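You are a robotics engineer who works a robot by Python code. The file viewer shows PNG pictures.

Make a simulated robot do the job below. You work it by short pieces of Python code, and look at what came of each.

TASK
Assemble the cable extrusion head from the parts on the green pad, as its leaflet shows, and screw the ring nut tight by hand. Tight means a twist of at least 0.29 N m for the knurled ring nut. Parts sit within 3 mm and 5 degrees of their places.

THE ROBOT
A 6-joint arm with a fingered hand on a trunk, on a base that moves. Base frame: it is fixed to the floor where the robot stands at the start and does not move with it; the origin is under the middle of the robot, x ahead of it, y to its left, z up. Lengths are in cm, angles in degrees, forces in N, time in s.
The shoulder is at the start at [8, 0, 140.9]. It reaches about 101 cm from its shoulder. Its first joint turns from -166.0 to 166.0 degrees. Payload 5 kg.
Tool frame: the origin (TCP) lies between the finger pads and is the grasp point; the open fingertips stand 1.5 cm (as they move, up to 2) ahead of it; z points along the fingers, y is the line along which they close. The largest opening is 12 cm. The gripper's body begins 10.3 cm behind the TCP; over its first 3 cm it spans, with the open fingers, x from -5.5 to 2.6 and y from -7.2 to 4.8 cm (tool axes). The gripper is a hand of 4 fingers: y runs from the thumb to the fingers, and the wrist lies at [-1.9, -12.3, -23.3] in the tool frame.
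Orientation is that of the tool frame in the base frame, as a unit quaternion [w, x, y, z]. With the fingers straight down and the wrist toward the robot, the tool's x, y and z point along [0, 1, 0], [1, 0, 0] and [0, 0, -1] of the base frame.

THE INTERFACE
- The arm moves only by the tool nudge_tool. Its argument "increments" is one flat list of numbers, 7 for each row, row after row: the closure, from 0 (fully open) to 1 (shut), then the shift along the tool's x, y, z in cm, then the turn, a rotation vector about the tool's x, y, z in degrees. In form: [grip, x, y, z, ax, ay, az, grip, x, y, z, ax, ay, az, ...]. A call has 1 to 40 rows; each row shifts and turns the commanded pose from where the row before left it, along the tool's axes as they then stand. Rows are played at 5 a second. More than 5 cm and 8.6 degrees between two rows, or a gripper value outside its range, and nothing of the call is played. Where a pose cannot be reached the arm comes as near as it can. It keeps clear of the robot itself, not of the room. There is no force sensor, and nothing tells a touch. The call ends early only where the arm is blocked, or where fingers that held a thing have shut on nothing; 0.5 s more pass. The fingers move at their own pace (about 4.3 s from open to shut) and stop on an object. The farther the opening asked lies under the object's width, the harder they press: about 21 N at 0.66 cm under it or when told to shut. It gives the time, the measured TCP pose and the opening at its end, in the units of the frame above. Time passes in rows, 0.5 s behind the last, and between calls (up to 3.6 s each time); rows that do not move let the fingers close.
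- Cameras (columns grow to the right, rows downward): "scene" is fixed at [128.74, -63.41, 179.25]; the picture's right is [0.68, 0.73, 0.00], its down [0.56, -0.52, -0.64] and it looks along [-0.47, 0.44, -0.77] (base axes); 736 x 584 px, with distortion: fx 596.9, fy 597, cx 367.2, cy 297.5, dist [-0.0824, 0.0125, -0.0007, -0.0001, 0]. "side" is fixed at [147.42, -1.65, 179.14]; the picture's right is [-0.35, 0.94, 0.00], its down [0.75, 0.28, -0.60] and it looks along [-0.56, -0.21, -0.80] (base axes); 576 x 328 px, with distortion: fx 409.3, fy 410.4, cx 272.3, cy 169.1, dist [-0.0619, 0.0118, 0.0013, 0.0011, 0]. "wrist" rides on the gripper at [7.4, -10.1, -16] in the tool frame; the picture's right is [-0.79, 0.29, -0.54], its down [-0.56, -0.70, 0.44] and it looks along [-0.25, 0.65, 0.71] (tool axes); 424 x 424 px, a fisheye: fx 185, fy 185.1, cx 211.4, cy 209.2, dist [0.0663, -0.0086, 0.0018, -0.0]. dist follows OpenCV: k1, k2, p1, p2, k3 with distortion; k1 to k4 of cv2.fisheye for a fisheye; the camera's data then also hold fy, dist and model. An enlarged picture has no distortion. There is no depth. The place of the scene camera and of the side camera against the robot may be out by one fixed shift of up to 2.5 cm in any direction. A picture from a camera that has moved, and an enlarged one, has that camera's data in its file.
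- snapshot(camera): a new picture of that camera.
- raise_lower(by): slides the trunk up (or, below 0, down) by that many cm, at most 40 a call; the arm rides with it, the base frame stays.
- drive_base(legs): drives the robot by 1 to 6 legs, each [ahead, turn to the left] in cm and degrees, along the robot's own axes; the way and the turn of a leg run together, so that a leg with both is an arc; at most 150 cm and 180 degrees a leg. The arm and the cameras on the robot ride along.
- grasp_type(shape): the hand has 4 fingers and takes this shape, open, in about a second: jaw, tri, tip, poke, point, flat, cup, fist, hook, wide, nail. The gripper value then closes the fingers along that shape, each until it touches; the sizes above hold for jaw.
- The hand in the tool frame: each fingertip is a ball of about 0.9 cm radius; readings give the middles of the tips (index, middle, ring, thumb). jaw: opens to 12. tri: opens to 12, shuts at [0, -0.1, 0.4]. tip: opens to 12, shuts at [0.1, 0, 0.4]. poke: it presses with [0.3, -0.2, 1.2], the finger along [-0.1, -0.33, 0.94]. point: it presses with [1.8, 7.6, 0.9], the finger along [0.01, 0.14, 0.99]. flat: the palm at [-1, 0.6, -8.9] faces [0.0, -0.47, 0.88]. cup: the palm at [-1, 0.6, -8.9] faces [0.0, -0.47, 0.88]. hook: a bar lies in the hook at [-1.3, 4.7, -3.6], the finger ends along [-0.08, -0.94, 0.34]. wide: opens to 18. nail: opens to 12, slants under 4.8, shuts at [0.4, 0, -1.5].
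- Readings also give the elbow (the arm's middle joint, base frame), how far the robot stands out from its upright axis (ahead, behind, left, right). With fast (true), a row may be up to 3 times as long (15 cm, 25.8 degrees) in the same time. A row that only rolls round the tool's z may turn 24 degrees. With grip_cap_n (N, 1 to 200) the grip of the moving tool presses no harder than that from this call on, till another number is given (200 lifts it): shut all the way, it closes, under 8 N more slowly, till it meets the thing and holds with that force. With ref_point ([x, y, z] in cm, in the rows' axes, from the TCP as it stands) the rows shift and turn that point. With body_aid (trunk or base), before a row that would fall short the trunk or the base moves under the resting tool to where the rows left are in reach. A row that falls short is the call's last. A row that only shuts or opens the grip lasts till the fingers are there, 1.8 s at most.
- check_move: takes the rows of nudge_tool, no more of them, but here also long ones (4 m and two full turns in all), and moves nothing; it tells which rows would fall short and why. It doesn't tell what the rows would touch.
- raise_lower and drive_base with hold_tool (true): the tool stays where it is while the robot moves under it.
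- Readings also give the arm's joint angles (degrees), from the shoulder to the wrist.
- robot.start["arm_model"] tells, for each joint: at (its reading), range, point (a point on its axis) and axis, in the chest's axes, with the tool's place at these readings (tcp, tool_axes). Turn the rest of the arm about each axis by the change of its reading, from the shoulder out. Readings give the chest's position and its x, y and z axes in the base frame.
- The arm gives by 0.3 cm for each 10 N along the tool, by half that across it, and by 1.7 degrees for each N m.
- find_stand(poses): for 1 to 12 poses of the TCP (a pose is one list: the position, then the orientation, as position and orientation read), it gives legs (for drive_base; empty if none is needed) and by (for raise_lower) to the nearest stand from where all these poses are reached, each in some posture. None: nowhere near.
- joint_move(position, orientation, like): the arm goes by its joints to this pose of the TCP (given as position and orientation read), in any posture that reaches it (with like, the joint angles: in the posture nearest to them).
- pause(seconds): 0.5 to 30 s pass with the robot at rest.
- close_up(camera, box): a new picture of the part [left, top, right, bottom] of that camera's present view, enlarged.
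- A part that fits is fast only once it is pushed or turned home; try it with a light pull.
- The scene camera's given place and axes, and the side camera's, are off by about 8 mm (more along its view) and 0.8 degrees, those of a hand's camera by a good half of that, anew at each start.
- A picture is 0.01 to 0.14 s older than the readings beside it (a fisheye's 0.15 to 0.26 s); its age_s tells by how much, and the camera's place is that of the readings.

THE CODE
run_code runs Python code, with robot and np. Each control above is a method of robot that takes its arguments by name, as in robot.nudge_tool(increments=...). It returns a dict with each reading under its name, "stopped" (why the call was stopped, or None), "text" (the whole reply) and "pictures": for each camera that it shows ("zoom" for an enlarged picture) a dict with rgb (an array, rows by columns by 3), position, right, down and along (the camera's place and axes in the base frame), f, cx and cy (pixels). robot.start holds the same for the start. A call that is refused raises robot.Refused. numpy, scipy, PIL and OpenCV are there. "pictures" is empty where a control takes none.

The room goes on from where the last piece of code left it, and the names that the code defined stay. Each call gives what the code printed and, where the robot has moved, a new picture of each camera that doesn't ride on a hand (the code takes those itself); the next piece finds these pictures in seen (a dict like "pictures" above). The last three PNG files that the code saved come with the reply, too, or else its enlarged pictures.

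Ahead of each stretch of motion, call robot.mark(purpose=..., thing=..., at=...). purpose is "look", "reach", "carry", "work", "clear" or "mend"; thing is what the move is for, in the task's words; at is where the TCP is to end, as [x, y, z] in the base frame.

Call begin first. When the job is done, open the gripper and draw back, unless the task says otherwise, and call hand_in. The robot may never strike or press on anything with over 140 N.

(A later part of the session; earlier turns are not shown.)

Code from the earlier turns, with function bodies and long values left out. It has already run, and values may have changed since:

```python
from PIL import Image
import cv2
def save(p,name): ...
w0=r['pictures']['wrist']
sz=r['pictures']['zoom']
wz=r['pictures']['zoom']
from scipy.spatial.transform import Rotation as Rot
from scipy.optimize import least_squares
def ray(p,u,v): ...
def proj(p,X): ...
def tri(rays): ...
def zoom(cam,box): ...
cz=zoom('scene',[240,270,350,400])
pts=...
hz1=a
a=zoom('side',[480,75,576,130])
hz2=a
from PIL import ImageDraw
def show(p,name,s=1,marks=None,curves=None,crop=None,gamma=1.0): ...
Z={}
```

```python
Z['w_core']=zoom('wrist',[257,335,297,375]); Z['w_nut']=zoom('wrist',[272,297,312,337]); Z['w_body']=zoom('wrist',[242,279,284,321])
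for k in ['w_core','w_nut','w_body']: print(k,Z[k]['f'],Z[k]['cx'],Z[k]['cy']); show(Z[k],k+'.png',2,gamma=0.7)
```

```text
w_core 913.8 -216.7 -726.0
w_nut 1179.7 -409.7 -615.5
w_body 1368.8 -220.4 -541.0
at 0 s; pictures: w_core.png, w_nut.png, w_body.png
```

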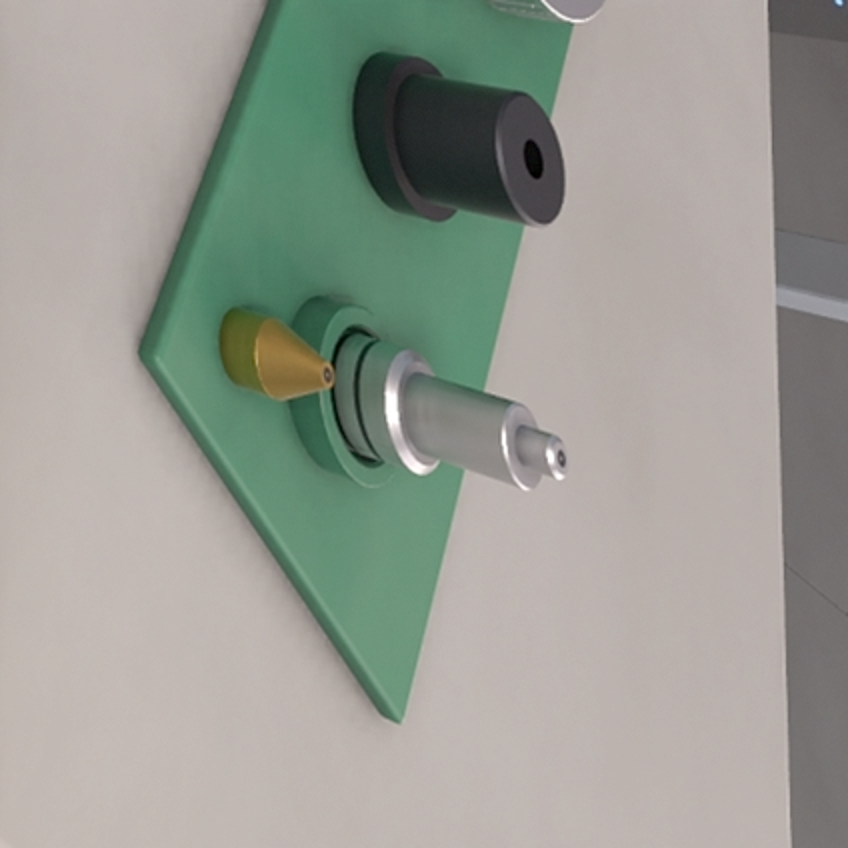

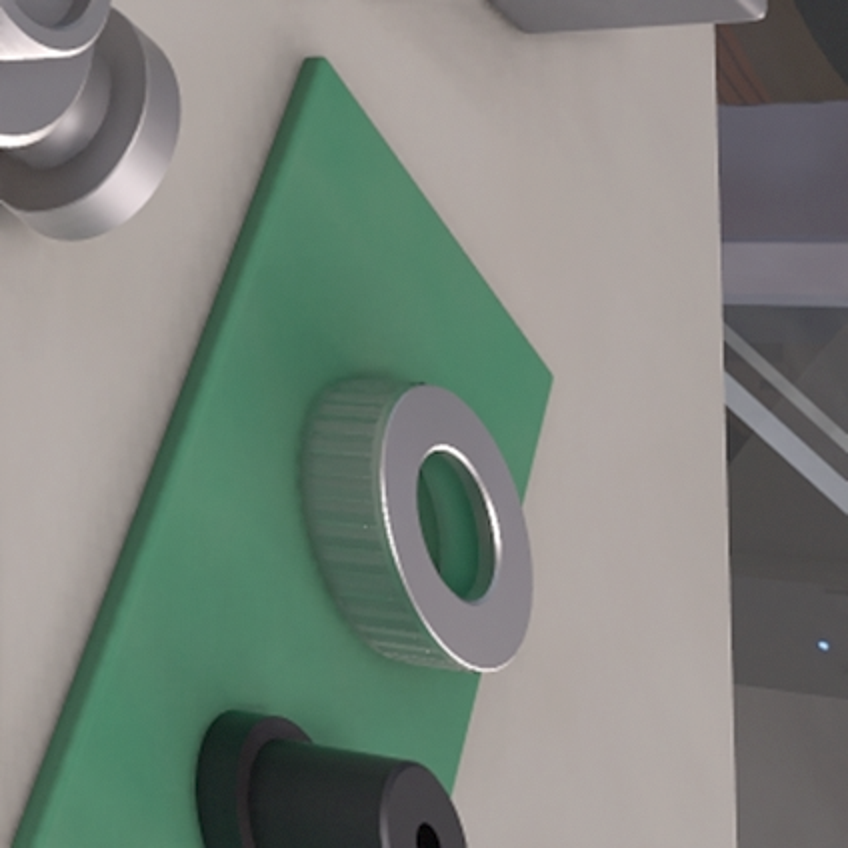

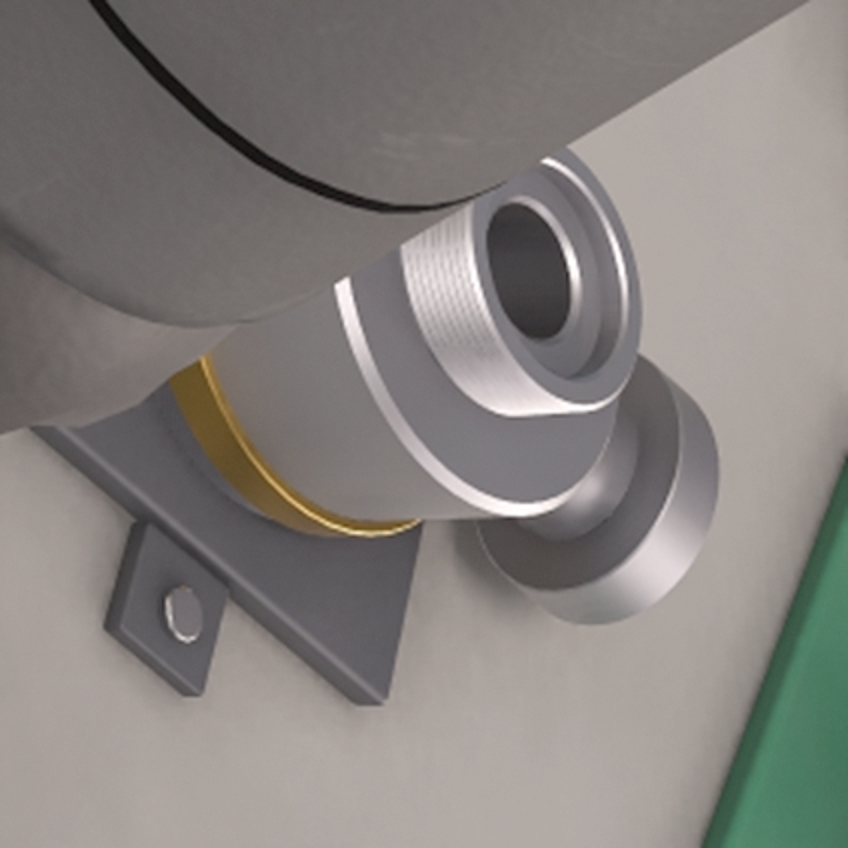

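```python
def zc(cam,u,v,mag=6):
    W,H={'scene':(736,584),'side':(576,328),'wrist':(424,424)}[cam]
    w,h=W/mag,H/mag
    u=min(max(u,w/2),W-w/2); v=min(max(v,h/2),H-h/2)
    p=zoom(cam,[u-w/2,v-h/2,u+w/2,v+h/2]); p['cam']=cam; return p
for k in Z: Z[k]['cam']={'c':'scene','s':'side','w':'wrist'}[k[0]]
hz1['cam']='scene';hz2['cam']='side';Z['c_h0']=hz1;Z['s_h0']=hz2
def mosaic(items,name,cols=3,size=(480,480)):
    rows=(len(items)+cols-1)//cols
    M=Image.new('RGB',(cols*size[0],rows*size[1]))
    for i,I in enumerate(items): M.paste(I,((i%cols)*size[0],(i//cols)*size[1]))
    M.save(name)
L=[('c_t1','scene',164,321),('c_t2','scene',405,209),('c_r1','scene',343,437),('s_t1','side',267,81),('s_t2','side',440,149),('s_r1','side',222,175)]
its=[]
for k,c,u,v in L:
    Z[k]=zc(c,u,v); H,W=Z[k]['rgb'].shape[:2]
    its.append(show(Z[k],'tmp.jpg',2,crop=(W//2-120,H//2-120,W//2+120,H//2+120))); print(k,W//2-120,H//2-120)
mosaic(its,'m.png')
def Rq(q): return Rot.from_quat([q[1],q[2],q[3],q[0]]).as_matrix()
s0=robot.start; P0=np.array(s0['position']);R0=Rq(s0['orientation'])
tips=np.array(s0['fingertips'])@R0.T+P0
its=[]
Z['w_th0']=zc('wrist',190,312,5); Z['w_f0']=zc('wrist',232,208,7)
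for k in ['c_h0','s_h0','w_th0','w_f0']:
    p=Z[k]; uv=proj(p,tips); d=(tips-p['position'])@p['along']; print(k,uv)
    its.append(show(p,'tmp.jpg',1,marks=[(a,b,0.9*p['f']/dd) for (a,b),dd in zip(uv,d)]))
mosaic(its,'m2.png',2,(736,584))
```

```text
c_t1 248 171
c_t2 248 171
c_r1 248 171
s_t1 168 43
s_t2 168 43
s_r1 168 43
c_h0 [[556.56 516.52]
 [521.29 545.4 ]
 [482.54 557.32]
 [240.38 361.42]]
s_h0 [[224.86 326.96]
 [164.11 317.54]
 [111.24 294.4 ]
 [210.51  90.92]]
w_th0 [[ 333.97 -243.24]
 [ 378.03 -214.26]
 [ 426.51 -187.83]
 [ 212.35  161.09]]
w_f0 [[ 116.42  175.77]
 [ 201.41  231.68]
 [ 294.93  282.65]
 [-118.19  955.74]]
at 0 s; pictures: m.png, m2.png
```

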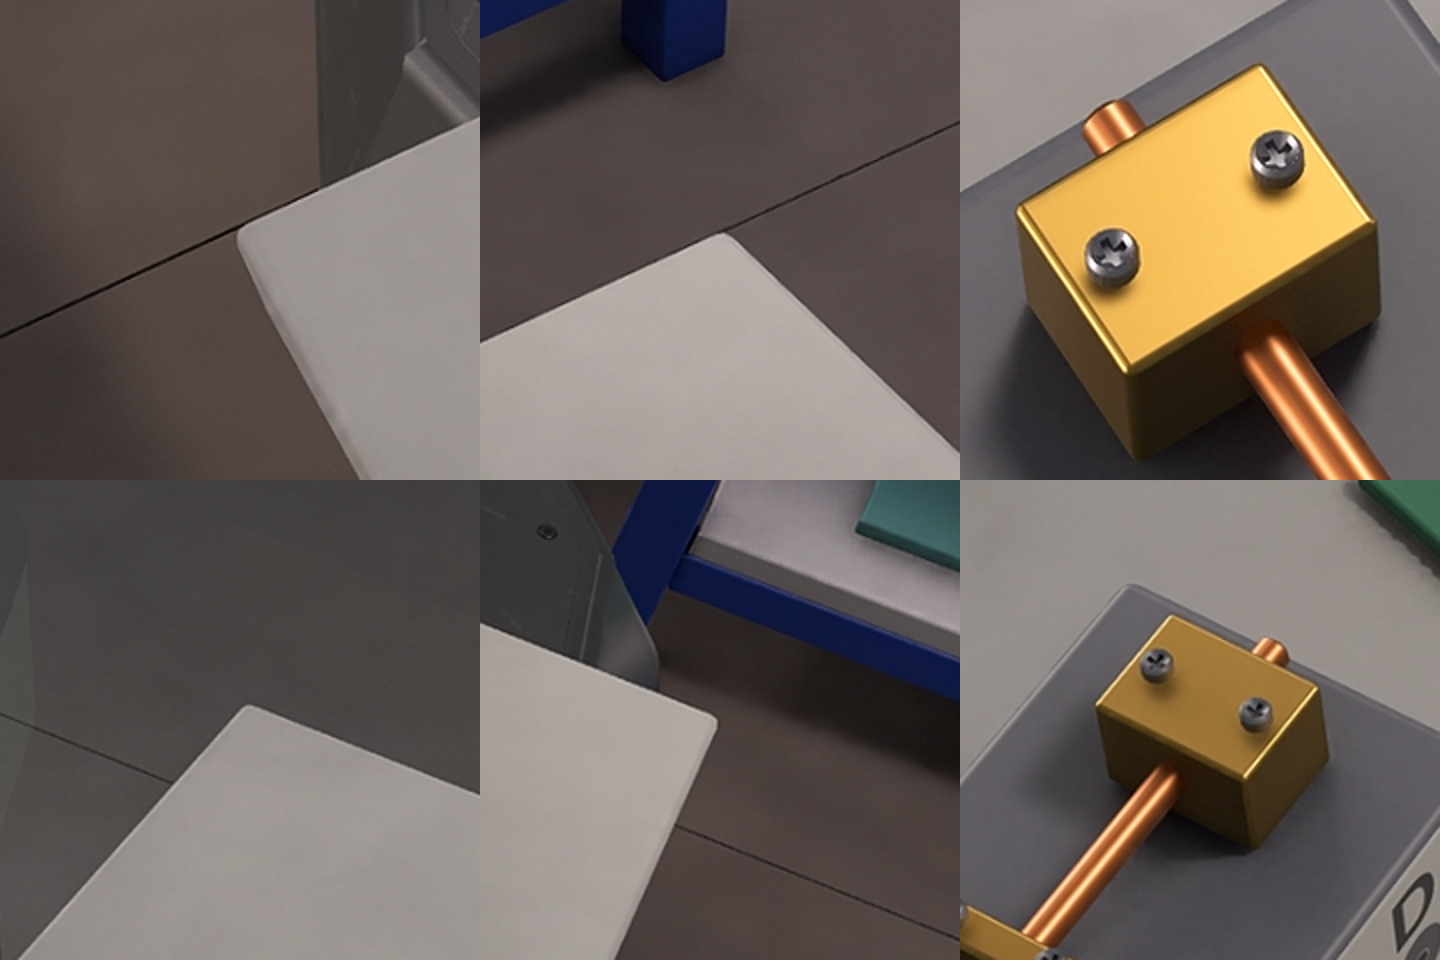

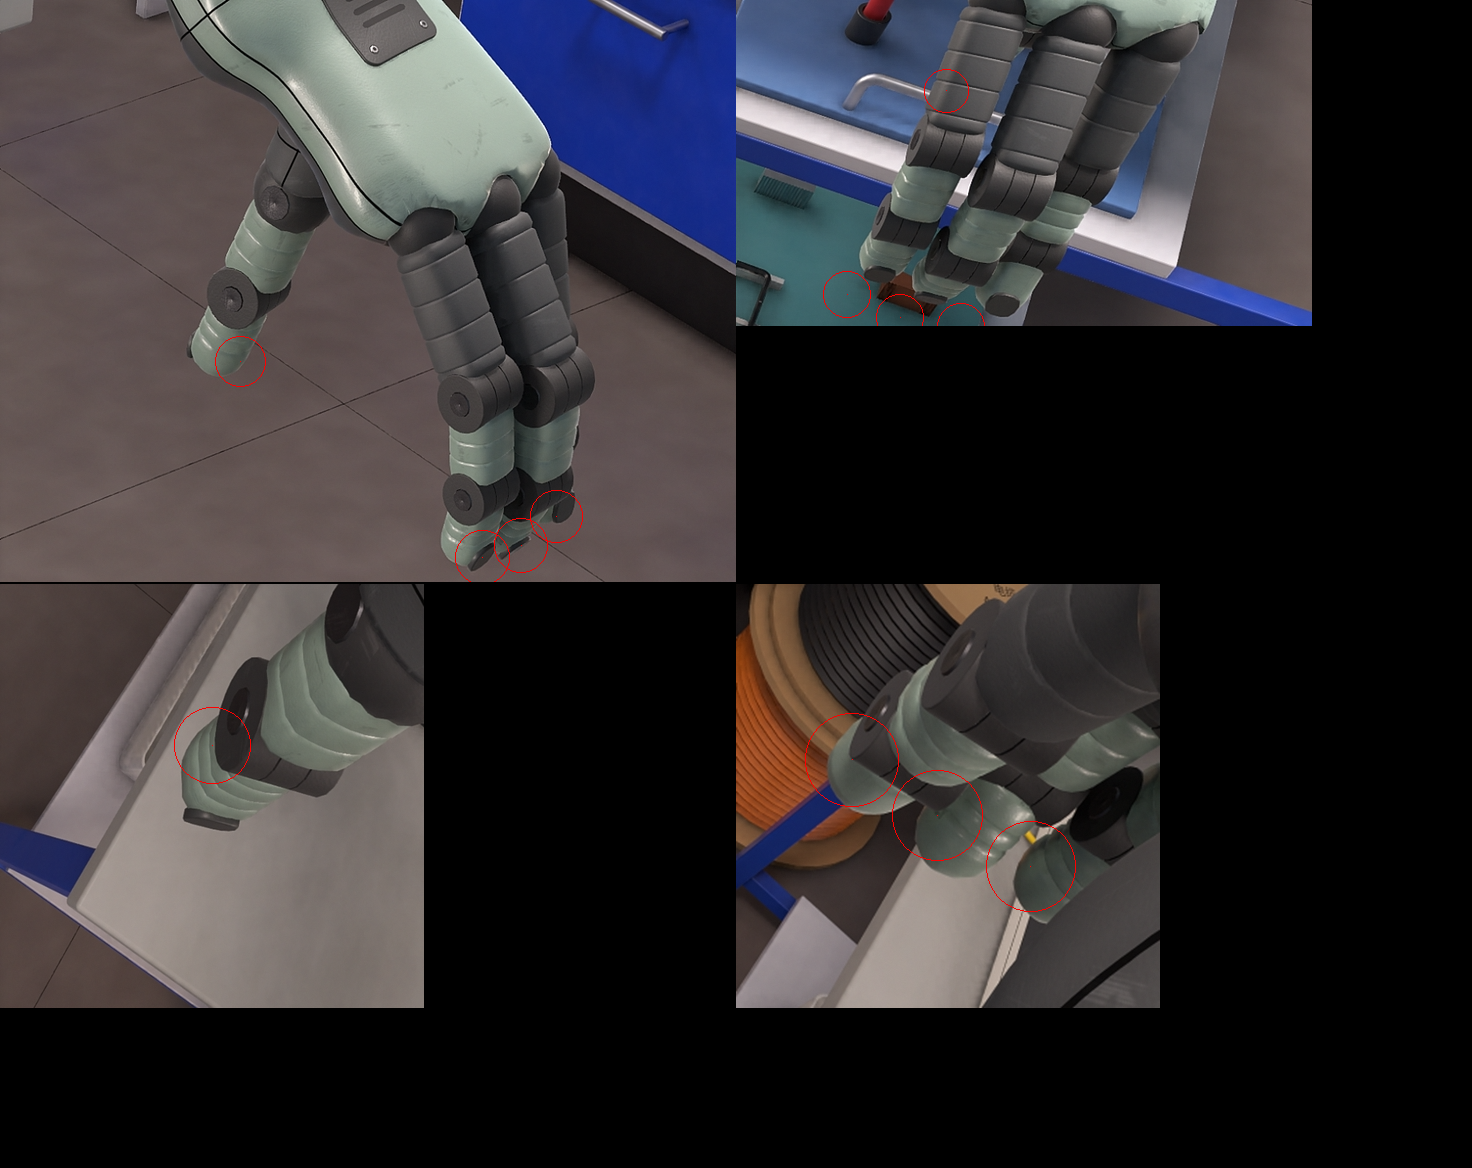

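```python
Z['c_p0']=zc('scene',480,20); Z['s_p0']=zc('side',548,42)
Z['w_t1']=zc('wrist',292,397,12); Z['w_r1']=zc('wrist',315,279,12)
mosaic([show(Z['c_p0'],'tmp.jpg',3,crop=(280,0,480,200)),show(Z['s_p0'],'tmp.jpg',3,crop=(300,60,500,260)),show(Z['w_t1'],'tmp.jpg',1),show(Z['w_r1'],'tmp.jpg',1)],'m.png',2,(600,600))
mosaic([show(Z['w_th0'],'tmp.jpg',3,crop=(140,100,340,300),gamma=.7),show(Z['w_f0'],'tmp.jpg',2,crop=(70,80,370,380),gamma=.7),show(Z['c_h0'],'tmp.jpg',4,crop=(160,250,310,400),gamma=.7),show(Z['c_h0'],'tmp.jpg',4,crop=(430,430,580,580),gamma=.7)],'m2.png',2,(600,600))
```

```text
at 0 s; pictures: m.png, m2.png
```

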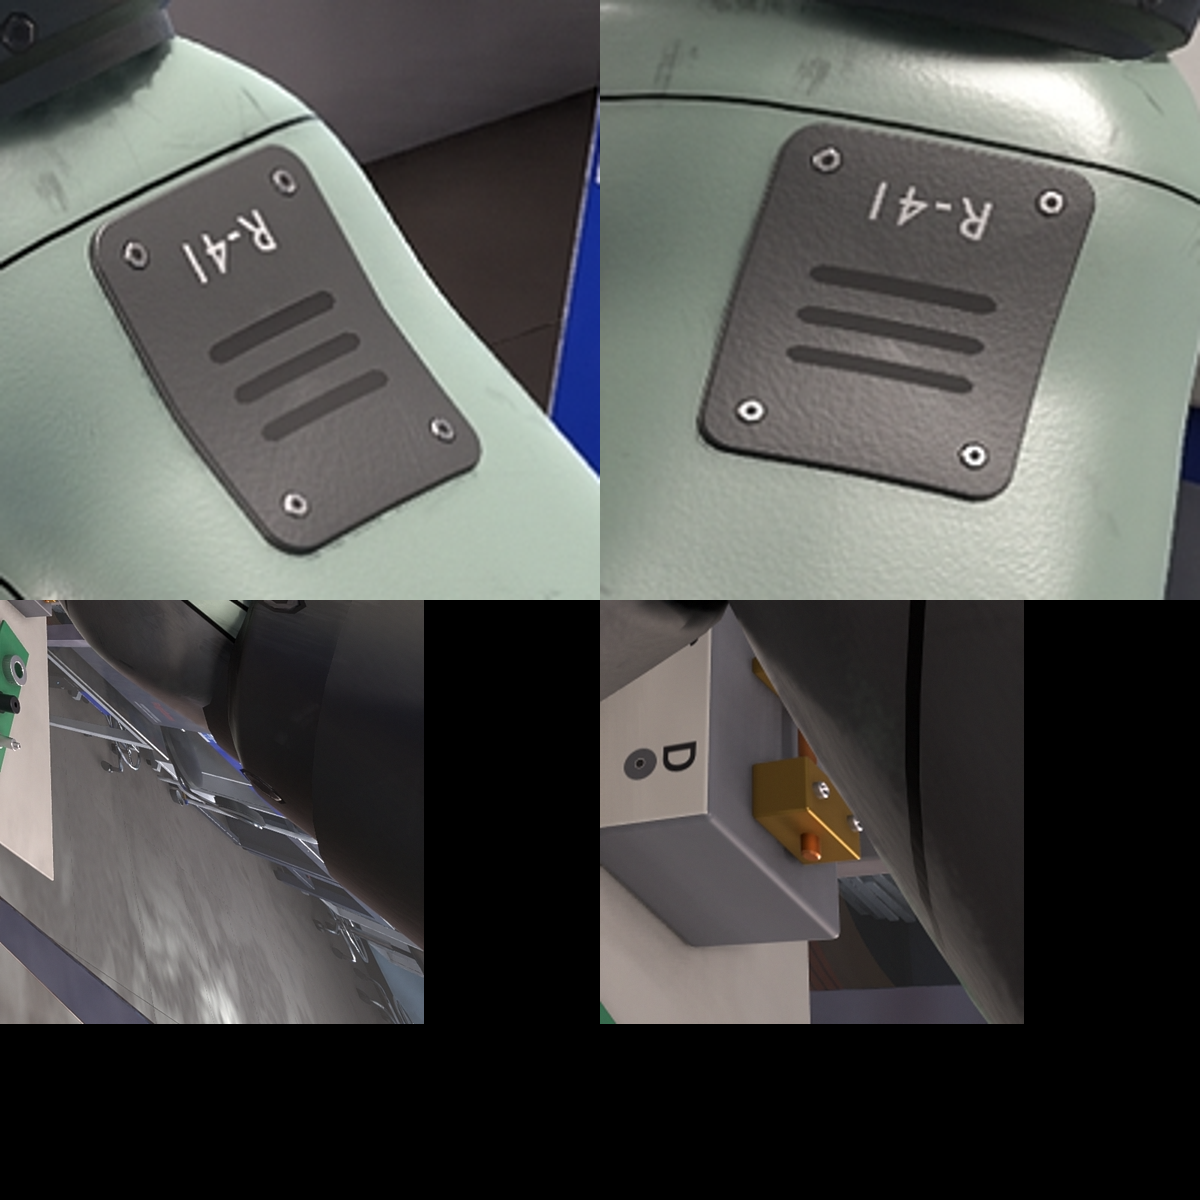

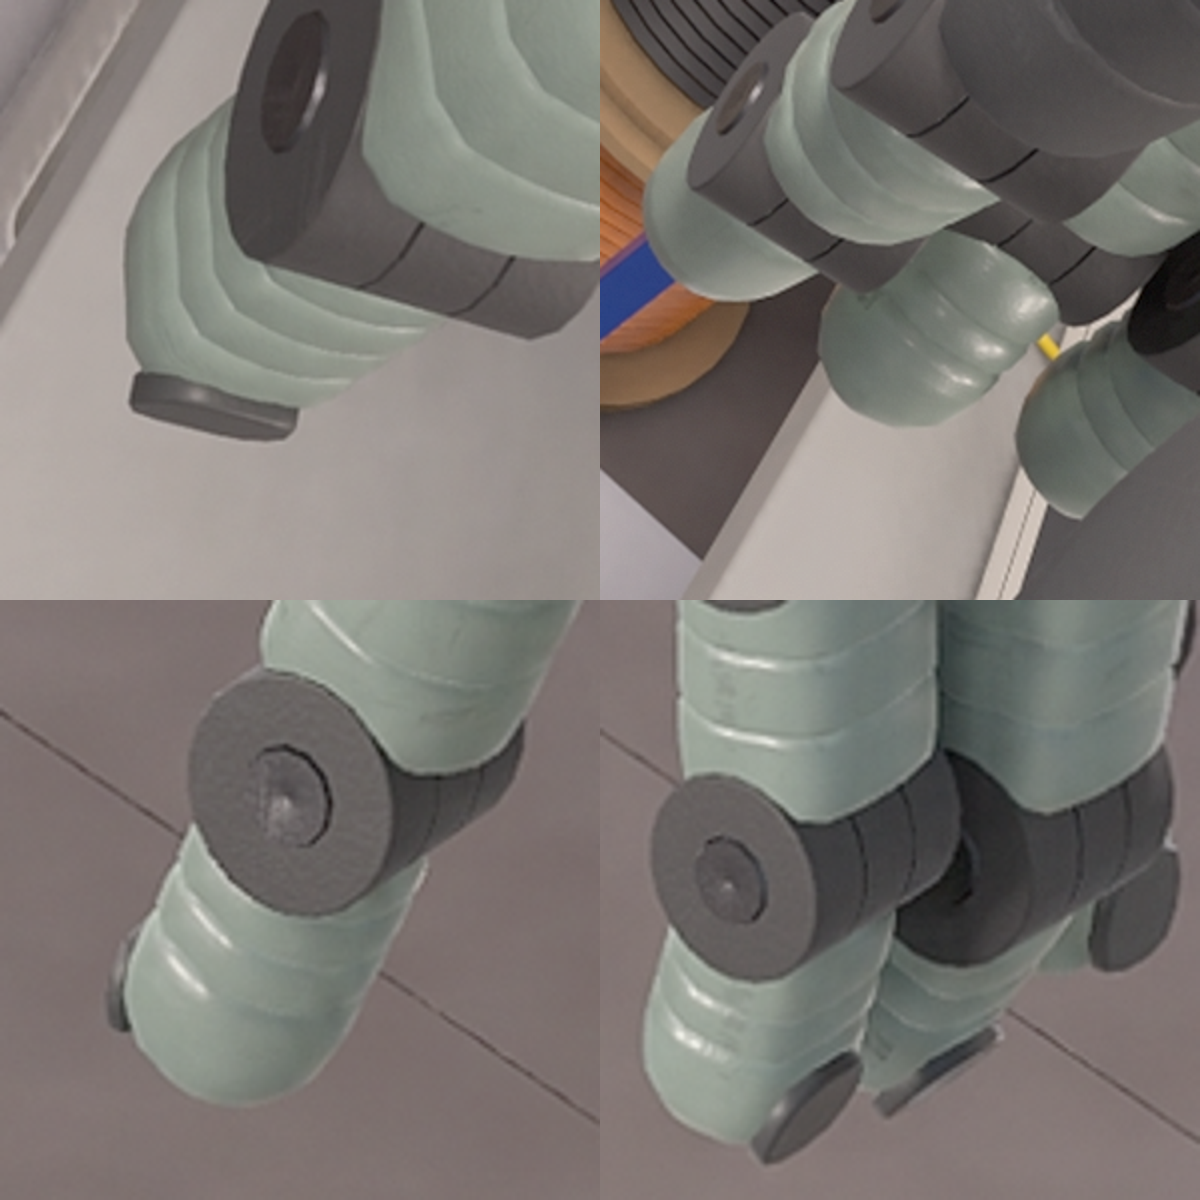

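```python
ST=[]   # states
def add_state(r):
    ST.append(dict(P=np.array(r['position'],float),R=Rq(r['orientation']),tips=np.array(r['fingertips']),r={k:v for k,v in r.items() if k!='pictures'})); return len(ST)-1
add_state(robot.start)
for k in Z: Z[k]['st']=0
def axes(p):
    M=np.stack([p['right'],p['down'],p['along']],1); U,_,V=np.linalg.svd(M); return U@V
NOM={'scene':(np.array(Z['c_core']['position']),axes(Z['c_core'])),'side':(np.array(Z['s_core']['position']),axes(Z['s_core'])),
     'wrist':(np.array([7.4,-10.1,-16.]),R0.T@axes(w0))}
OBS=[]
def ob(k,name,u,v,s=2,x0=0,y0=0,sig=0.7):
    OBS.append((k,name,(u+.5)/s-.5+x0,(v+.5)/s-.5+y0,sig))
for a in [('c_core','coretop',628,310),('c_core','tiptop',821.5,354),('c_core','dietop',753,704),('c_nut','nuttop',637.5,456),
 ('s_core','coretop',693.5,124),('s_core','tiptop',816,270),('s_core','dietop',509,329.5),('s_core','nuttop',216.5,548),('s_nut','nuttop',504,200.5),
 ('w_core','coretop',561.5,458.5),('w_core','tiptop',328,374.5),('w_core','dietop',533.5,159),('w_nut','nuttop',457.5,522),
 ('c_body','bore',764,393.5),('w_body','bore',528,271)]: ob(*a)
for a in [('c_core','padNR',937,345),('c_core','padNL',331,482),('c_nut','padFR',1171,918),('c_nut','padFL',478,1105),('s_core','padNR',924,352),('s_core','padNL',635,140),('s_nut','padFR',399,604),('s_nut','padFL',111,351),
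 ('w_core','padNR',155,358),('w_core','padNL',401,722),('w_nut','padFR',323,59),('w_nut','padFL',552,377)]: ob(*a,sig=1.5)
ob('c_t1','tabL',238,233,2,248,171,2);ob('c_t2','tabR',724-480,233,2,248,171,2);ob('s_t1','tabL',247,705-480,2,168,43,2);ob('s_t2','tabR',715-480,720-480,2,168,43,2);ob('w_t1','tabL',52.5,279.5,1,sig=1)
ob('c_r1','scrL',1112-960,251,2,248,171,1);ob('c_r1','scrR',1277-960,153,2,248,171,1);ob('s_r1','scrL',1156-960,661-480,2,168,43,1);ob('s_r1','scrR',1256-960,710-480,2,168,43,1)
ob('w_r1','scrR',225,190.5,1,sig=1);ob('w_r1','scrL',258,225,1,sig=1.5)
ob('c_body','leafTop',1379,59,sig=2);ob('s_body','leafTop',489,115,sig=2)
for n,a,b in [('H1',(136,254),(826,160)),('H2',(284,181),(1051,202)),('H3',(295,503),(751,411)),('H4',(442,429),(974,455))]:
    ob('c_p0',n,*a,3,280,0); ob('s_p0',n,b[0]-600,b[1],3,300,60)
ob('w_th0','T3',245,272,3,140,100,3); ob('w_f0','T0',735-600,212,2,70,80,3); ob('w_f0','T1',905-600,340,2,70,80,3); ob('w_f0','T2',1103-600,432,2,70,80,4)
ob('c_h0','T3',235,1000-600,4,160,250,2); ob('c_h0','T2',742-600,1048-600,4,430,430,2)
ob('s_h0','T2',294,517,sig=3);ob('s_h0','T1',400,562,sig=3);ob('s_h0','T0',527,580,sig=3)
CAL={'scene':np.zeros(6),'side':np.zeros(6),'wrist':np.zeros(6),'shift':np.zeros(3)}; DS={}; PT={}
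def pose(i,ds=None):
    d=(ds or DS).get(i,np.zeros(6)); return ST[i]['P']+d[:3],Rot.from_rotvec(np.radians(d[3:])).as_matrix()@ST[i]['R']
def campose(cam,i,cal=None,ds=None):
    c=(cal or CAL)[cam]; o,M=NOM[cam]; o=o+c[:3]; M=M@Rot.from_rotvec(np.radians(c[3:])).as_matrix()
    if cam=='wrist':
        P,R=pose(i,ds); return P+R@o,R@M
    return o,M
def C(p):
    if isinstance(p,str): p=Z[p]
    o,M=campose(p['cam'],p['st']); q=dict(p); q.update(position=o,right=M[:,0],down=M[:,1],along=M[:,2]); return q
EXTRA=[lambda pt:[(pt['padNR'][2]-pt['padNL'][2])/.05,(pt['padNR'][2]-pt['padFL'][2])/.05,(pt['padNR'][2]-pt['padFR'][2])/.05,(pt['tabL'][2]-pt['tabR'][2])/.08]]
def BA(verbose=True,sp=0.07,sr=0.12):
    names=sorted({o[1] for o in OBS if not(o[1][0]=='T' and len(o[1])==2)})
    sts=sorted({Z[o[0]]['st'] for o in OBS})
    for n in names:
        if n not in PT:
            rs=[]
            for o in OBS:
                if o[1]==n:
                    a,d=ray(C(o[0]),o[2],o[3])
                    if n[0]=='H':
                        P,R=pose(Z[o[0]]['st']); a=R.T@(a-P); d=R.T@d
                    rs.append((a,d))
            PT[n]=tri(rs)[0]
    x0=np.concatenate([CAL['scene'],CAL['side'],CAL['wrist'],CAL['shift']]+[DS.get(i,np.zeros(6)) for i in sts]+[PT[n] for n in names])
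    def unpack(x):
        cal={'scene':x[:6],'side':x[6:12],'wrist':x[12:18],'shift':x[18:21]}
        ds={i:x[21+6*j:27+6*j] for j,i in enumerate(sts)}; b=21+6*len(sts)
        return cal,ds,{n:x[b+3*j:b+3*j+3] for j,n in enumerate(names)}
    def f(x):
        cal,ds,pt=unpack(x); r=[]; PS={i:pose(i,ds) for i in sts}; CP={}
        for k,n,u,v,sg in OBS:
            p=Z[k]; i=p['st']; key=(p['cam'],i if p['cam']=='wrist' else 0)
            if key not in CP: CP[key]=campose(p['cam'],i,cal,ds)
            o,M=CP[key]; P,R=PS[i]
            X=P+R@ST[i]['tips'][int(n[1])] if (n[0]=='T' and len(n)==2) else (P+R@pt[n] if n[0]=='H' else pt[n])
            c=M.T@(X-o); r+=[(p['cx']+p['f']*c[0]/c[2]-u)/sg,(p['cy']+p['f']*c[1]/c[2]-v)/sg]
        for c in('scene','side'): r+=list((cal[c][:3]-cal['shift'])/0.8)+list(cal[c][3:]/0.6)
        r+=list(cal['wrist'][:3]/.45)+list(cal['wrist'][3:]/.4)+list(cal['shift']/1.2)
        for i in sts: r+=list(ds[i][:3]/sp)+list(ds[i][3:]/sr)
        for e in EXTRA: r+=e(pt)
        return np.array(r)
    S=least_squares(f,x0,loss='soft_l1',f_scale=2.5)
    cal,ds,pt=unpack(S.x); CAL.update(cal); DS.update(ds); PT.update(pt)
    sd=np.sqrt(np.diag(np.linalg.pinv(S.jac.T@S.jac))); sc,sds,spt=unpack(sd)
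    print('cost',round(S.cost,1),'n',len(S.fun)-len(x0))
    if verbose:
        for c in cal: print(c,cal[c],sc[c])
        for i in ds: print('st',i,ds[i])
        for n in pt: print(n,pt[n],spt[n])
    for j,o in enumerate(OBS):
        if np.abs(S.fun[2*j:2*j+2]).max()>2: print('  res',o[:2],S.fun[2*j:2*j+2]*o[4])
BA()
```

```text
cost 8.4 n 64
scene [-0.04  0.19 -0.75  0.15  0.12  0.6 ] [0.47 0.66 0.56 0.19 0.2  0.21]
side [ 0.51 -0.66 -0.97 -0.37 -0.09 -0.03] [0.47 0.44 0.5  0.18 0.21 0.2 ]
wrist [ 0.1   0.56  0.49  0.03 -0.05 -0.22] [0.09 0.09 0.11 0.21 0.18 0.2 ]
shift [ 0.19 -0.19 -0.7 ] [0.63 0.67 0.67]
st 0 [-0.    0.    0.   -0.02 -0.01  0.03]
H1 [ -2.87  -2.56 -15.66] [0.12 0.12 0.13]
H2 [ -0.44  -2.57 -15.67] [0.12 0.12 0.13]
H3 [ -2.85  -0.11 -13.87] [0.11 0.11 0.12]
H4 [ -0.44  -0.09 -13.87] [0.11 0.11 0.12]
bore [78.95 -9.36 90.2 ] [0.19 0.24 0.19]
coretop [ 60.37 -23.75  89.96] [0.24 0.31 0.22]
dietop [ 66.65 -26.44  87.66] [0.24 0.33 0.23]
leafTop [ 90.85 -10.62 108.58] [0.23 0.26 0.19]
nuttop [ 74.16 -31.48  85.35] [0.26 0.36 0.25]
padFL [ 80.14 -39.68  82.9 ] [0.3  0.42 0.26]
padFR [ 84.92 -30.04  82.9 ] [0.27 0.37 0.26]
padNL [ 54.48 -26.79  82.9 ] [0.27 0.34 0.26]
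padNR [ 59.33 -17.16  82.9 ] [0.23 0.29 0.25]
scrL [ 93.8  -37.72  93.01] [0.3  0.41 0.24]
scrR [ 94.27 -35.16  93.05] [0.3  0.4  0.23]
tabL [ 45.06 -42.85  82.09] [0.36 0.43 0.29]
tabR [55.62 17.9  82.1 ] [0.19 0.21 0.29]
tiptop [ 60.29 -20.15  85.89] [0.23 0.3  0.23]
at 0 s; pictures: none, as the robot has not moved
```

```python
def px(u,v,s=2,x0=0,y0=0): return (u+.5)/s-.5+x0,(v+.5)/s-.5+y0
def fitcirc(c,pts,z0,r0):
    rs=[ray(C(k),*px(u,v)) for k,u,v in pts]
    def f(x): return [np.linalg.norm((o+d*(x[0]-o[2])/d[2])[:2]-c[:2])-x[1] for o,d in rs]
    S=least_squares(f,[z0,r0]); return S.x,np.abs(S.fun).max()
zp=PT['padNR'][2]
def rep(n,c,k,pts,z0,r0):
    x,e=fitcirc(PT[c],[(k,)+p for p in pts],zp+z0,r0); print(n,'z',round(x[0],2),'h',round(x[0]-zp,2),'d',round(2*x[1],2),round(e,3))
rep('core pin base','coretop','c_core',[(608,352),(632,367),(656,346)],6,.4)
rep('core shoulder','coretop','c_core',[(589,355),(637,390),(686,350)],6,.8)
rep('core base top','coretop','c_core',[(589,478),(658,528),(732,468)],3,1.2)
rep('holder top','coretop','c_core',[(567,540),(668,614),(777,525)],1,1.8)
rep('tip cyl','tiptop','c_core',[(786,418),(832,451),(879,412)],1.2,.8)
rep('tip bot','tiptop','c_core',[(791,465),(836,497),(884,456)],0,.8)
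rep('die top','dietop','c_core',[(661,715),(752,782),(846,700)],4.7,1.5)
rep('die hole','dietop','c_core',[(726,706),(752,726),(780,702),(754,683)],4.7,.5)
rep('die flange','dietop','c_core',[(662,845),(775,927),(893,825)],1,1.9)
rep('die bot','dietop','c_core',[(667,885),(780,965),(898,865)],0,1.9)
rep('nut top','nuttop','c_nut',[(449,478),(630,618),(831,445)],2.4,3)
rep('nut hole ch','nuttop','c_nut',[(532,462),(632,545),(743,450),(642,367)],2.4,1.6)
rep('nut hole','nuttop','c_nut',[(539,465),(737,453),(642,376)],2.4,1.6)
rep('nut bot','nuttop','c_nut',[(470,590),(640,697),(838,530)],0,3)
rep('body thr top','bore','c_body',[(609,365),(765,488),(921,372),(765,251)],8,2.4)
rep('body thr bot','bore','c_body',[(610,450),(765,558),(917,460)],6,2.4)
rep('body recess ch','bore','c_body',[(641,368),(765,466),(890,368),(765,273)],8,2)
rep('body recess fl','bore','c_body',[(648,385),(884,390),(765,305)],7.3,2)
rep('bore ch','bore','c_body',[(681,393),(765,458),(847,393),(765,329)],7.3,1.3)
rep('bore','bore','c_body',[(688,398),(840,398),(765,339)],7.3,1.3)
rep('body top','bore','c_body',[(513,437),(765,637),(1011,440)],6,4)
# leaflet rectification
tiles=[zc('side',u,v) for u in (275,335) for v in (175,220,265,301)]
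A=Z['s_body']
def norm(p,u,v): return [(u-p['cx'])/p['f'],(v-p['cy'])/p['f']]
full=zoom('side',[230,140,400,328])
src=np.float32([norm(full,311,21),norm(full,384,164),norm(full,333,326),norm(full,163,322)])
print(src)
o,M=campose('side',0); T=PT['leafTop']
def hitz(p,u,v,z):
    a,d=ray(p,u,v); return a+d*(z-a[2])/d[2]
full['cam']='side';full['st']=0
B=hitz(C(full),384,164,82.5); T2=hitz(C(full),163,322,T[2]); print(T,B,T2)
ex=(T-T2)/np.linalg.norm(T-T2); ey=(B-T); Hh=np.linalg.norm(ey); ey/=Hh
sc=32; gx,gy=np.meshgrid(np.arange(-44*sc,sc)/sc,np.arange(-sc,(Hh+1)*sc)/sc)
X=T+gx[...,None]*ex+gy[...,None]*ey; out=np.zeros(gx.shape+(3,),np.uint8)
for t in tiles:
    t['st']=0; uv=proj(C(t),X).astype(np.float32); h,w=t['rgb'].shape[:2]
    m=(uv[...,0]>1)&(uv[...,0]<w-2)&(uv[...,1]>1)&(uv[...,1]<h-2)
    out[m]=cv2.remap(t['rgb'],uv[...,0],uv[...,1],cv2.INTER_CUBIC)[m]
Image.fromarray(out).save('leaf.png')
```

```text
core pin base z 88.99 h 6.09 d 0.8 0.06
core shoulder z 88.85 h 5.95 d 1.6 0.021
core base top z 85.73 h 2.84 d 2.4 0.037
holder top z 84.14 h 1.24 d 3.56 0.047
tip cyl z 84.23 h 1.34 d 1.6 0.031
tip bot z 83.01 h 0.12 d 1.62 0.006
die top z 87.54 h 4.65 d 2.97 0.005
die hole z 87.65 h 4.75 d 0.87 0.005
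die flange z 84.15 h 1.26 d 3.79 0.028
die bot z 83.13 h 0.23 d 3.82 0.002
nut top z 85.35 h 2.46 d 5.95 0.034
nut hole ch z 85.38 h 2.48 d 3.3 0.014
nut hole z 85.29 h 2.4 d 3.09 0.011
nut bot z 83.05 h 0.15 d 5.92 0.025
body thr top z 90.84 h 7.94 d 4.95 0.013
body thr bot z 89.12 h 6.22 d 5.01 0.037
body recess ch z 90.83 h 7.93 d 3.99 0.02
body recess fl z 90.16 h 7.26 d 3.8 0.04
bore ch z 90.21 h 7.31 d 2.67 0.012
bore z 90.11 h 7.21 d 2.44 0.009
body top z 89.02 h 6.13 d 8.05 0.01
[[ 0.14 -0.04]
 [ 0.24  0.16]
 [ 0.17  0.39]
 [-0.07  0.39]]
[ 90.85 -10.62 108.58] [92.34  4.25 82.5 ] [131.52 -13.69 108.58]
at 0 s; pictures: leaf.png
```

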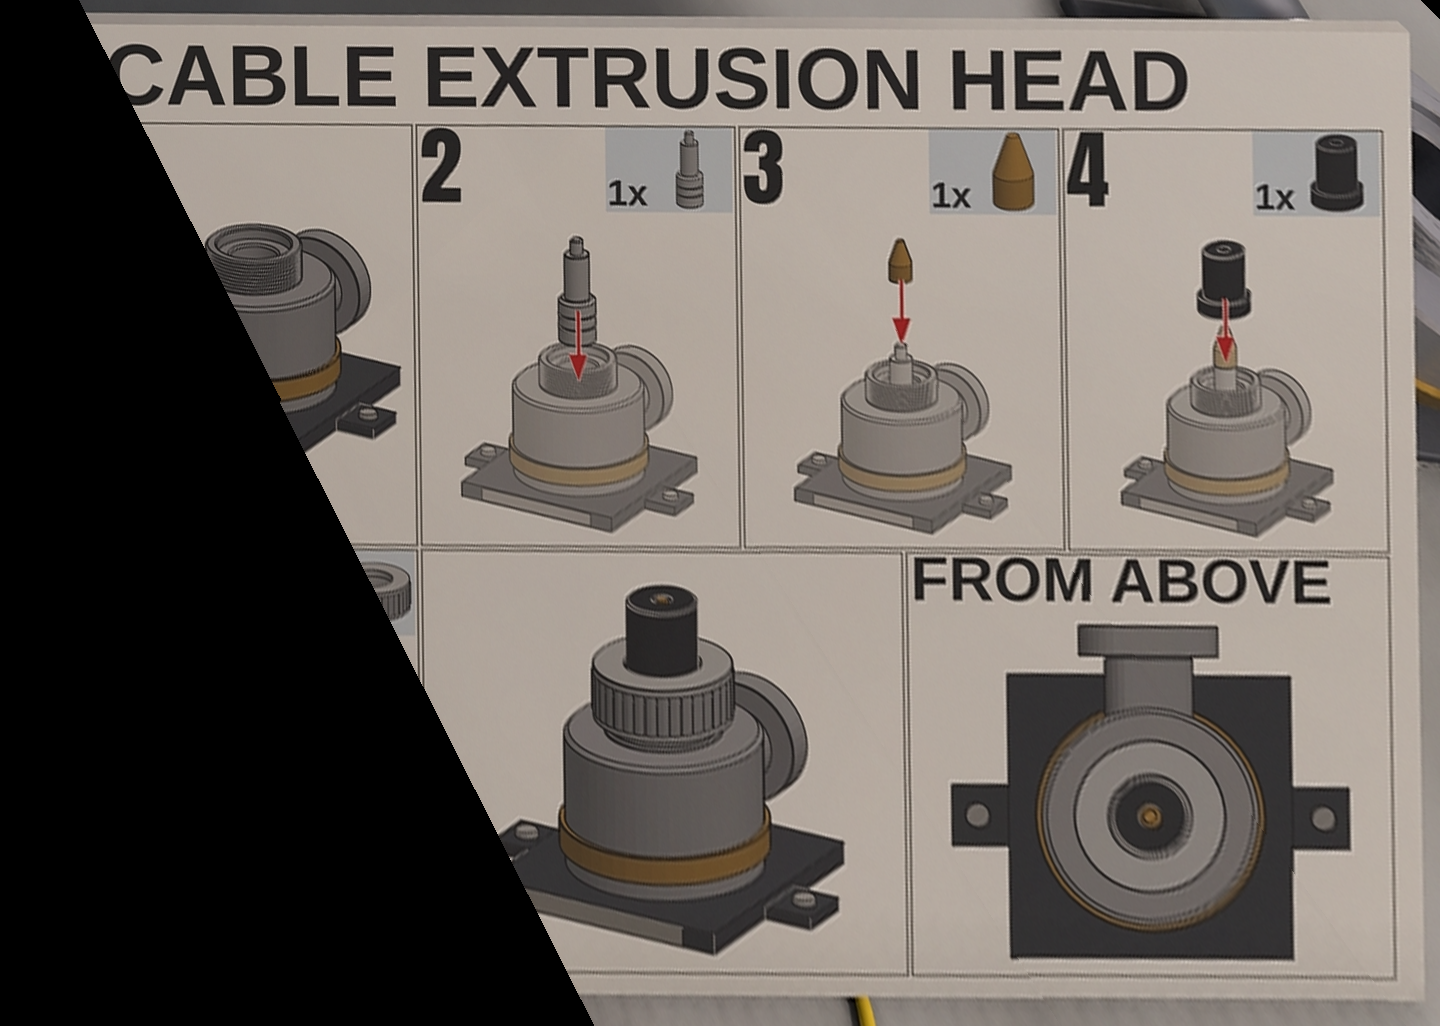

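```python
AM=robot.start['arm_model']
def fk(q):
    P=np.array(AM['tcp'],float); R=np.array(AM['tool_axes']).T
    for j in range(6,-1,-1):
        a=np.array(AM['axis'][j])
        if not a.any(): continue
        Q=Rot.from_rotvec(a/np.linalg.norm(a)*np.radians(q[j]-AM['at'][j])).as_matrix(); o=np.array(AM['point'][j])
        P=o+Q@(P-o); R=Q@R
    return P,R
RD=np.array([[0,1,0],[1,0,0],[0,0,-1.]])
def Ry(yaw): return Rot.from_euler('z',yaw,degrees=True).as_matrix()@RD
def ik(P,R,q0,chest=(0,0,140.9)):
    def f(q):
        p,r=fk(q); return np.r_[p+chest-P,30*Rot.from_matrix(r@R.T).as_rotvec()]
    S=least_squares(f,q0); return S.x,round(np.linalg.norm(S.fun),2)
for nm,P in [('core',np.array([60.4,-23.75,89])),('nut',np.array([74.2,-31.5,84.8])),('body',np.array([78.95,-9.36,91.5]))]:
    for sg in (1,-1):
        q=np.array(AM['at'])
        for y in range(0,106,15):
            q,e=ik(P,Ry(sg*y),q); print(nm,sg*y,q.round(0),e)
for c in ('scene','side'):
    p=dict(robot.start['pictures'][c]); p['cam']=c;p['st']=0
    for uv in ([(150,490),(55,225),(200,580)] if c=='scene' else [(240,112),(355,35)]): print(c,uv,hitz(C(p),*uv,0))
a=dict(robot.start['pictures']['scene'],cam='scene',st=0);b=dict(robot.start['pictures']['side'],cam='side',st=0)
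print('sign',tri([ray(C(a),248,380),ray(C(b),147,66)]))
```

```text
core 0 [ 33.  16.  -0.  97.  19. -81. -30.] 0.0
core 15 [ 35.  19.  -0.  92.  28. -86. -46.] 0.0
core 30 [ 36.  23.  -0.  85.  33. -92. -60.] 0.0
core 45 [ 37.  28.  -0.  78.  37. -98. -74.] 0.0
core 60 [  36.   33.   -0.   69.   38. -103.  -88.] 0.0
core 75 [  35.   39.   -0.   59.   37. -108. -102.] 0.0
core 90 [  34.   44.   -0.   49.   33. -112. -116.] 0.0
core 105 [  31.   73.    0.  -14.   25.  -88. -144.] 0.0
core 0 [ 33.  16.  -0.  97.  19. -81. -30.] 0.0
core -15 [ 29.  13.  -0. 100.   9. -78. -13.] 0.0
core -30 [ 25.  12.  -0. 102.  -3. -77.   4.] 0.0
core -45 [ 21.  13.  -0. 101. -14. -80.  22.] 0.0
core -60 [ 18.  15.  -0.  99. -24. -85.  39.] 0.0
core -75 [ 15.  18.  -0.  94. -32. -91.  54.] 0.0
core -90 [ 13.  21.  -0.  88. -36. -98.  68.] 0.0
core -105 [  12.   26.   -0.   81.  -39. -105.   82.] 0.0
nut 0 [ 32.  41.  -0.  48.  22. -58. -38.] 0.0
nut 15 [ 34.  48.  -0.  35.  31. -60. -59.] 0.0
nut 30 [ 35.  59.  -0.  12.  39. -59. -82.] 0.94
nut 45 [ 35.  60.  -0.  12.  39. -66. -94.] 3.18
nut 60 [  35.   60.   -0.   12.   38.  -72. -105.] 5.39
nut 75 [  34.   61.   -0.   12.   35.  -78. -116.] 7.46
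nut 90 [  33.   62.    0.   12.   30.  -84. -128.] 9.27
nut 105 [  31.   63.    0.   12.   25.  -89. -139.] 10.75
nut 0 [ 32.  41.  -0.  48.  22. -58. -38.] 0.0
nut -15 [ 29.  37.  -0.  55.  10. -56. -17.] 0.0
nut -30 [ 26.  35.  -0.  58.  -3. -56.   4.] 0.0
nut -45 [ 23.  36.  -0.  57. -15. -59.  26.] 0.0
nut -60 [ 20.  38.  -0.  53. -25. -63.  45.] 0.0
nut -75 [ 18.  43.  -0.  44. -33. -68.  64.] 0.0
nut -90 [ 17.  53.  -0.  24. -38. -70.  85.] 0.0
nut -105 [ 16.  59.  -0.  12. -39. -72. 101.] 1.86
body 0 [ 11.  34.   0.  72.   7. -69. -11.] 0.0
body 15 [ 14.  37.   0.  67.  18. -71. -29.] 0.0
body 30 [ 16.  41.   0.  59.  27. -74. -47.] 0.0
body 45 [ 17.  47.   0.  48.  33. -77. -64.] 0.0
body 60 [ 17.  57.   0.  27.  37. -78. -83.] 0.0
body 75 [  17.   65.    0.   12.   37.  -78. -100.] 1.81
body 90 [  16.   65.    0.   12.   35.  -85. -111.] 3.99
body 105 [  15.   66.    0.   12.   31.  -90. -123.] 5.93
body 0 [ 11.  34.   0.  72.   7. -69. -11.] 0.0
body -15 [  8.  33.   0.  73.  -5. -70.   7.] 0.0
body -30 [  5.  34.   0.  72. -16. -72.  26.] 0.0
body -45 [  2.  36.   0.  68. -25. -77.  43.] 0.0
body -60 [ -0.  40.  -0.  61. -32. -82.  59.] 0.0
body -75 [ -2.  45.  -0.  51. -36. -87.  76.] 0.0
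body -90 [ -2.  54.   0.  33. -37. -89.  94.] 0.0
body -105 [ -2.  65.  -0.  12. -35. -88. 112.] 1.36
scene (150, 490) [ 29.4 -62.6   0. ]
scene (55, 225) [-104.56  -31.31    0.  ]
scene (200, 580) [ 62.01 -65.81   0.  ]
side (240, 112) [ -9.63 -82.55   0.  ]
side (355, 35) [-109.22  -35.68    0.  ]
sign (array([ 95.06, -49.25, 124.33]), [0.03, 0.03])
at 0 s; pictures: none, as the robot has not moved
```

```python
robot.mark(purpose='reach',thing='core (steel mandrel)',at=[60.4,-23.8,88.9])
r=robot.grasp_type(shape='tri'); print(r['text']); i=add_state(r)
w=robot.snapshot(camera='wrist')['pictures']['wrist']; print(w['position'],w['along'])
Z['c_h1']=zc('scene',481,68); Z['c_h1']['st']=i
def uv_full(cam,X,i=None):
    o,M=campose(cam,len(ST)-1 if i is None else i); c=M.T@(np.asarray(X,float)-o); a,b=c[0]/c[2],c[1]/c[2]
    if cam=='wrist':
        rr=np.hypot(c[0],c[1]); t=np.arctan2(rr,c[2]); td=t*(1+.0663*t**2-.0086*t**4+.0018*t**6)
        return 211.4+185*td*c[0]/rr,209.2+185.1*td*c[1]/rr
    f,cx,cy,k1,k2={'scene':(596.9,367.2,297.5,-.0824,.0125),'side':(409.8,272.3,169.1,-.0619,.0118)}[cam]
    r2=a*a+b*b; s=1+k1*r2+k2*r2*r2; return cx+f*a*s,cy+f*b*s
def look(key,cam,X,mag=6):
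    p=zc(cam,*uv_full(cam,X),mag); p['st']=len(ST)-1; Z[key]=p; return p
lf=look('w_leaf1','wrist',[125,-3,90],6)
mosaic([show(w,'tmp.jpg',1.37),show(Z['c_h1'],'tmp.jpg',1),show(lf,'tmp.jpg',1.37)],'m.png',2,(736,584))
```

```text
clock: 0.9
position: [66.22, 27.06, 114.78]
orientation: [-0.001, 0.707, 0.708, 0.0]
grip_width: 11.85
shape: tri
fingertips: [[1.14, 6.79, 0.46], [-1.16, 6.88, 0.55], [-3.31, -0.82, -6.3], [-0.07, -6.94, 0.26]]
joint angles: [-28.7, 40.8, 0.0, 104.0, -18.0, -110.5, 17.2]
elbow: [33.95, 14.07, 112.45]
trunk travel left (down, up): [-68.8, 15.2]
robot x, y, heading: [0.05, -0.33, 0.4]
stands out: [75.3, 29.6, 36.2, 33.8]
chest position: [0.04, 0.03, 140.9]
chest axes: [[1.0, 0.0, 0.0], [0.0, 1.0, -0.0001], [0.0, 0.0001, 1.0]]
[ 56.17  34.3  130.86] [ 0.65 -0.25 -0.71]
at 1 s; pictures: scene, side, m.png
```

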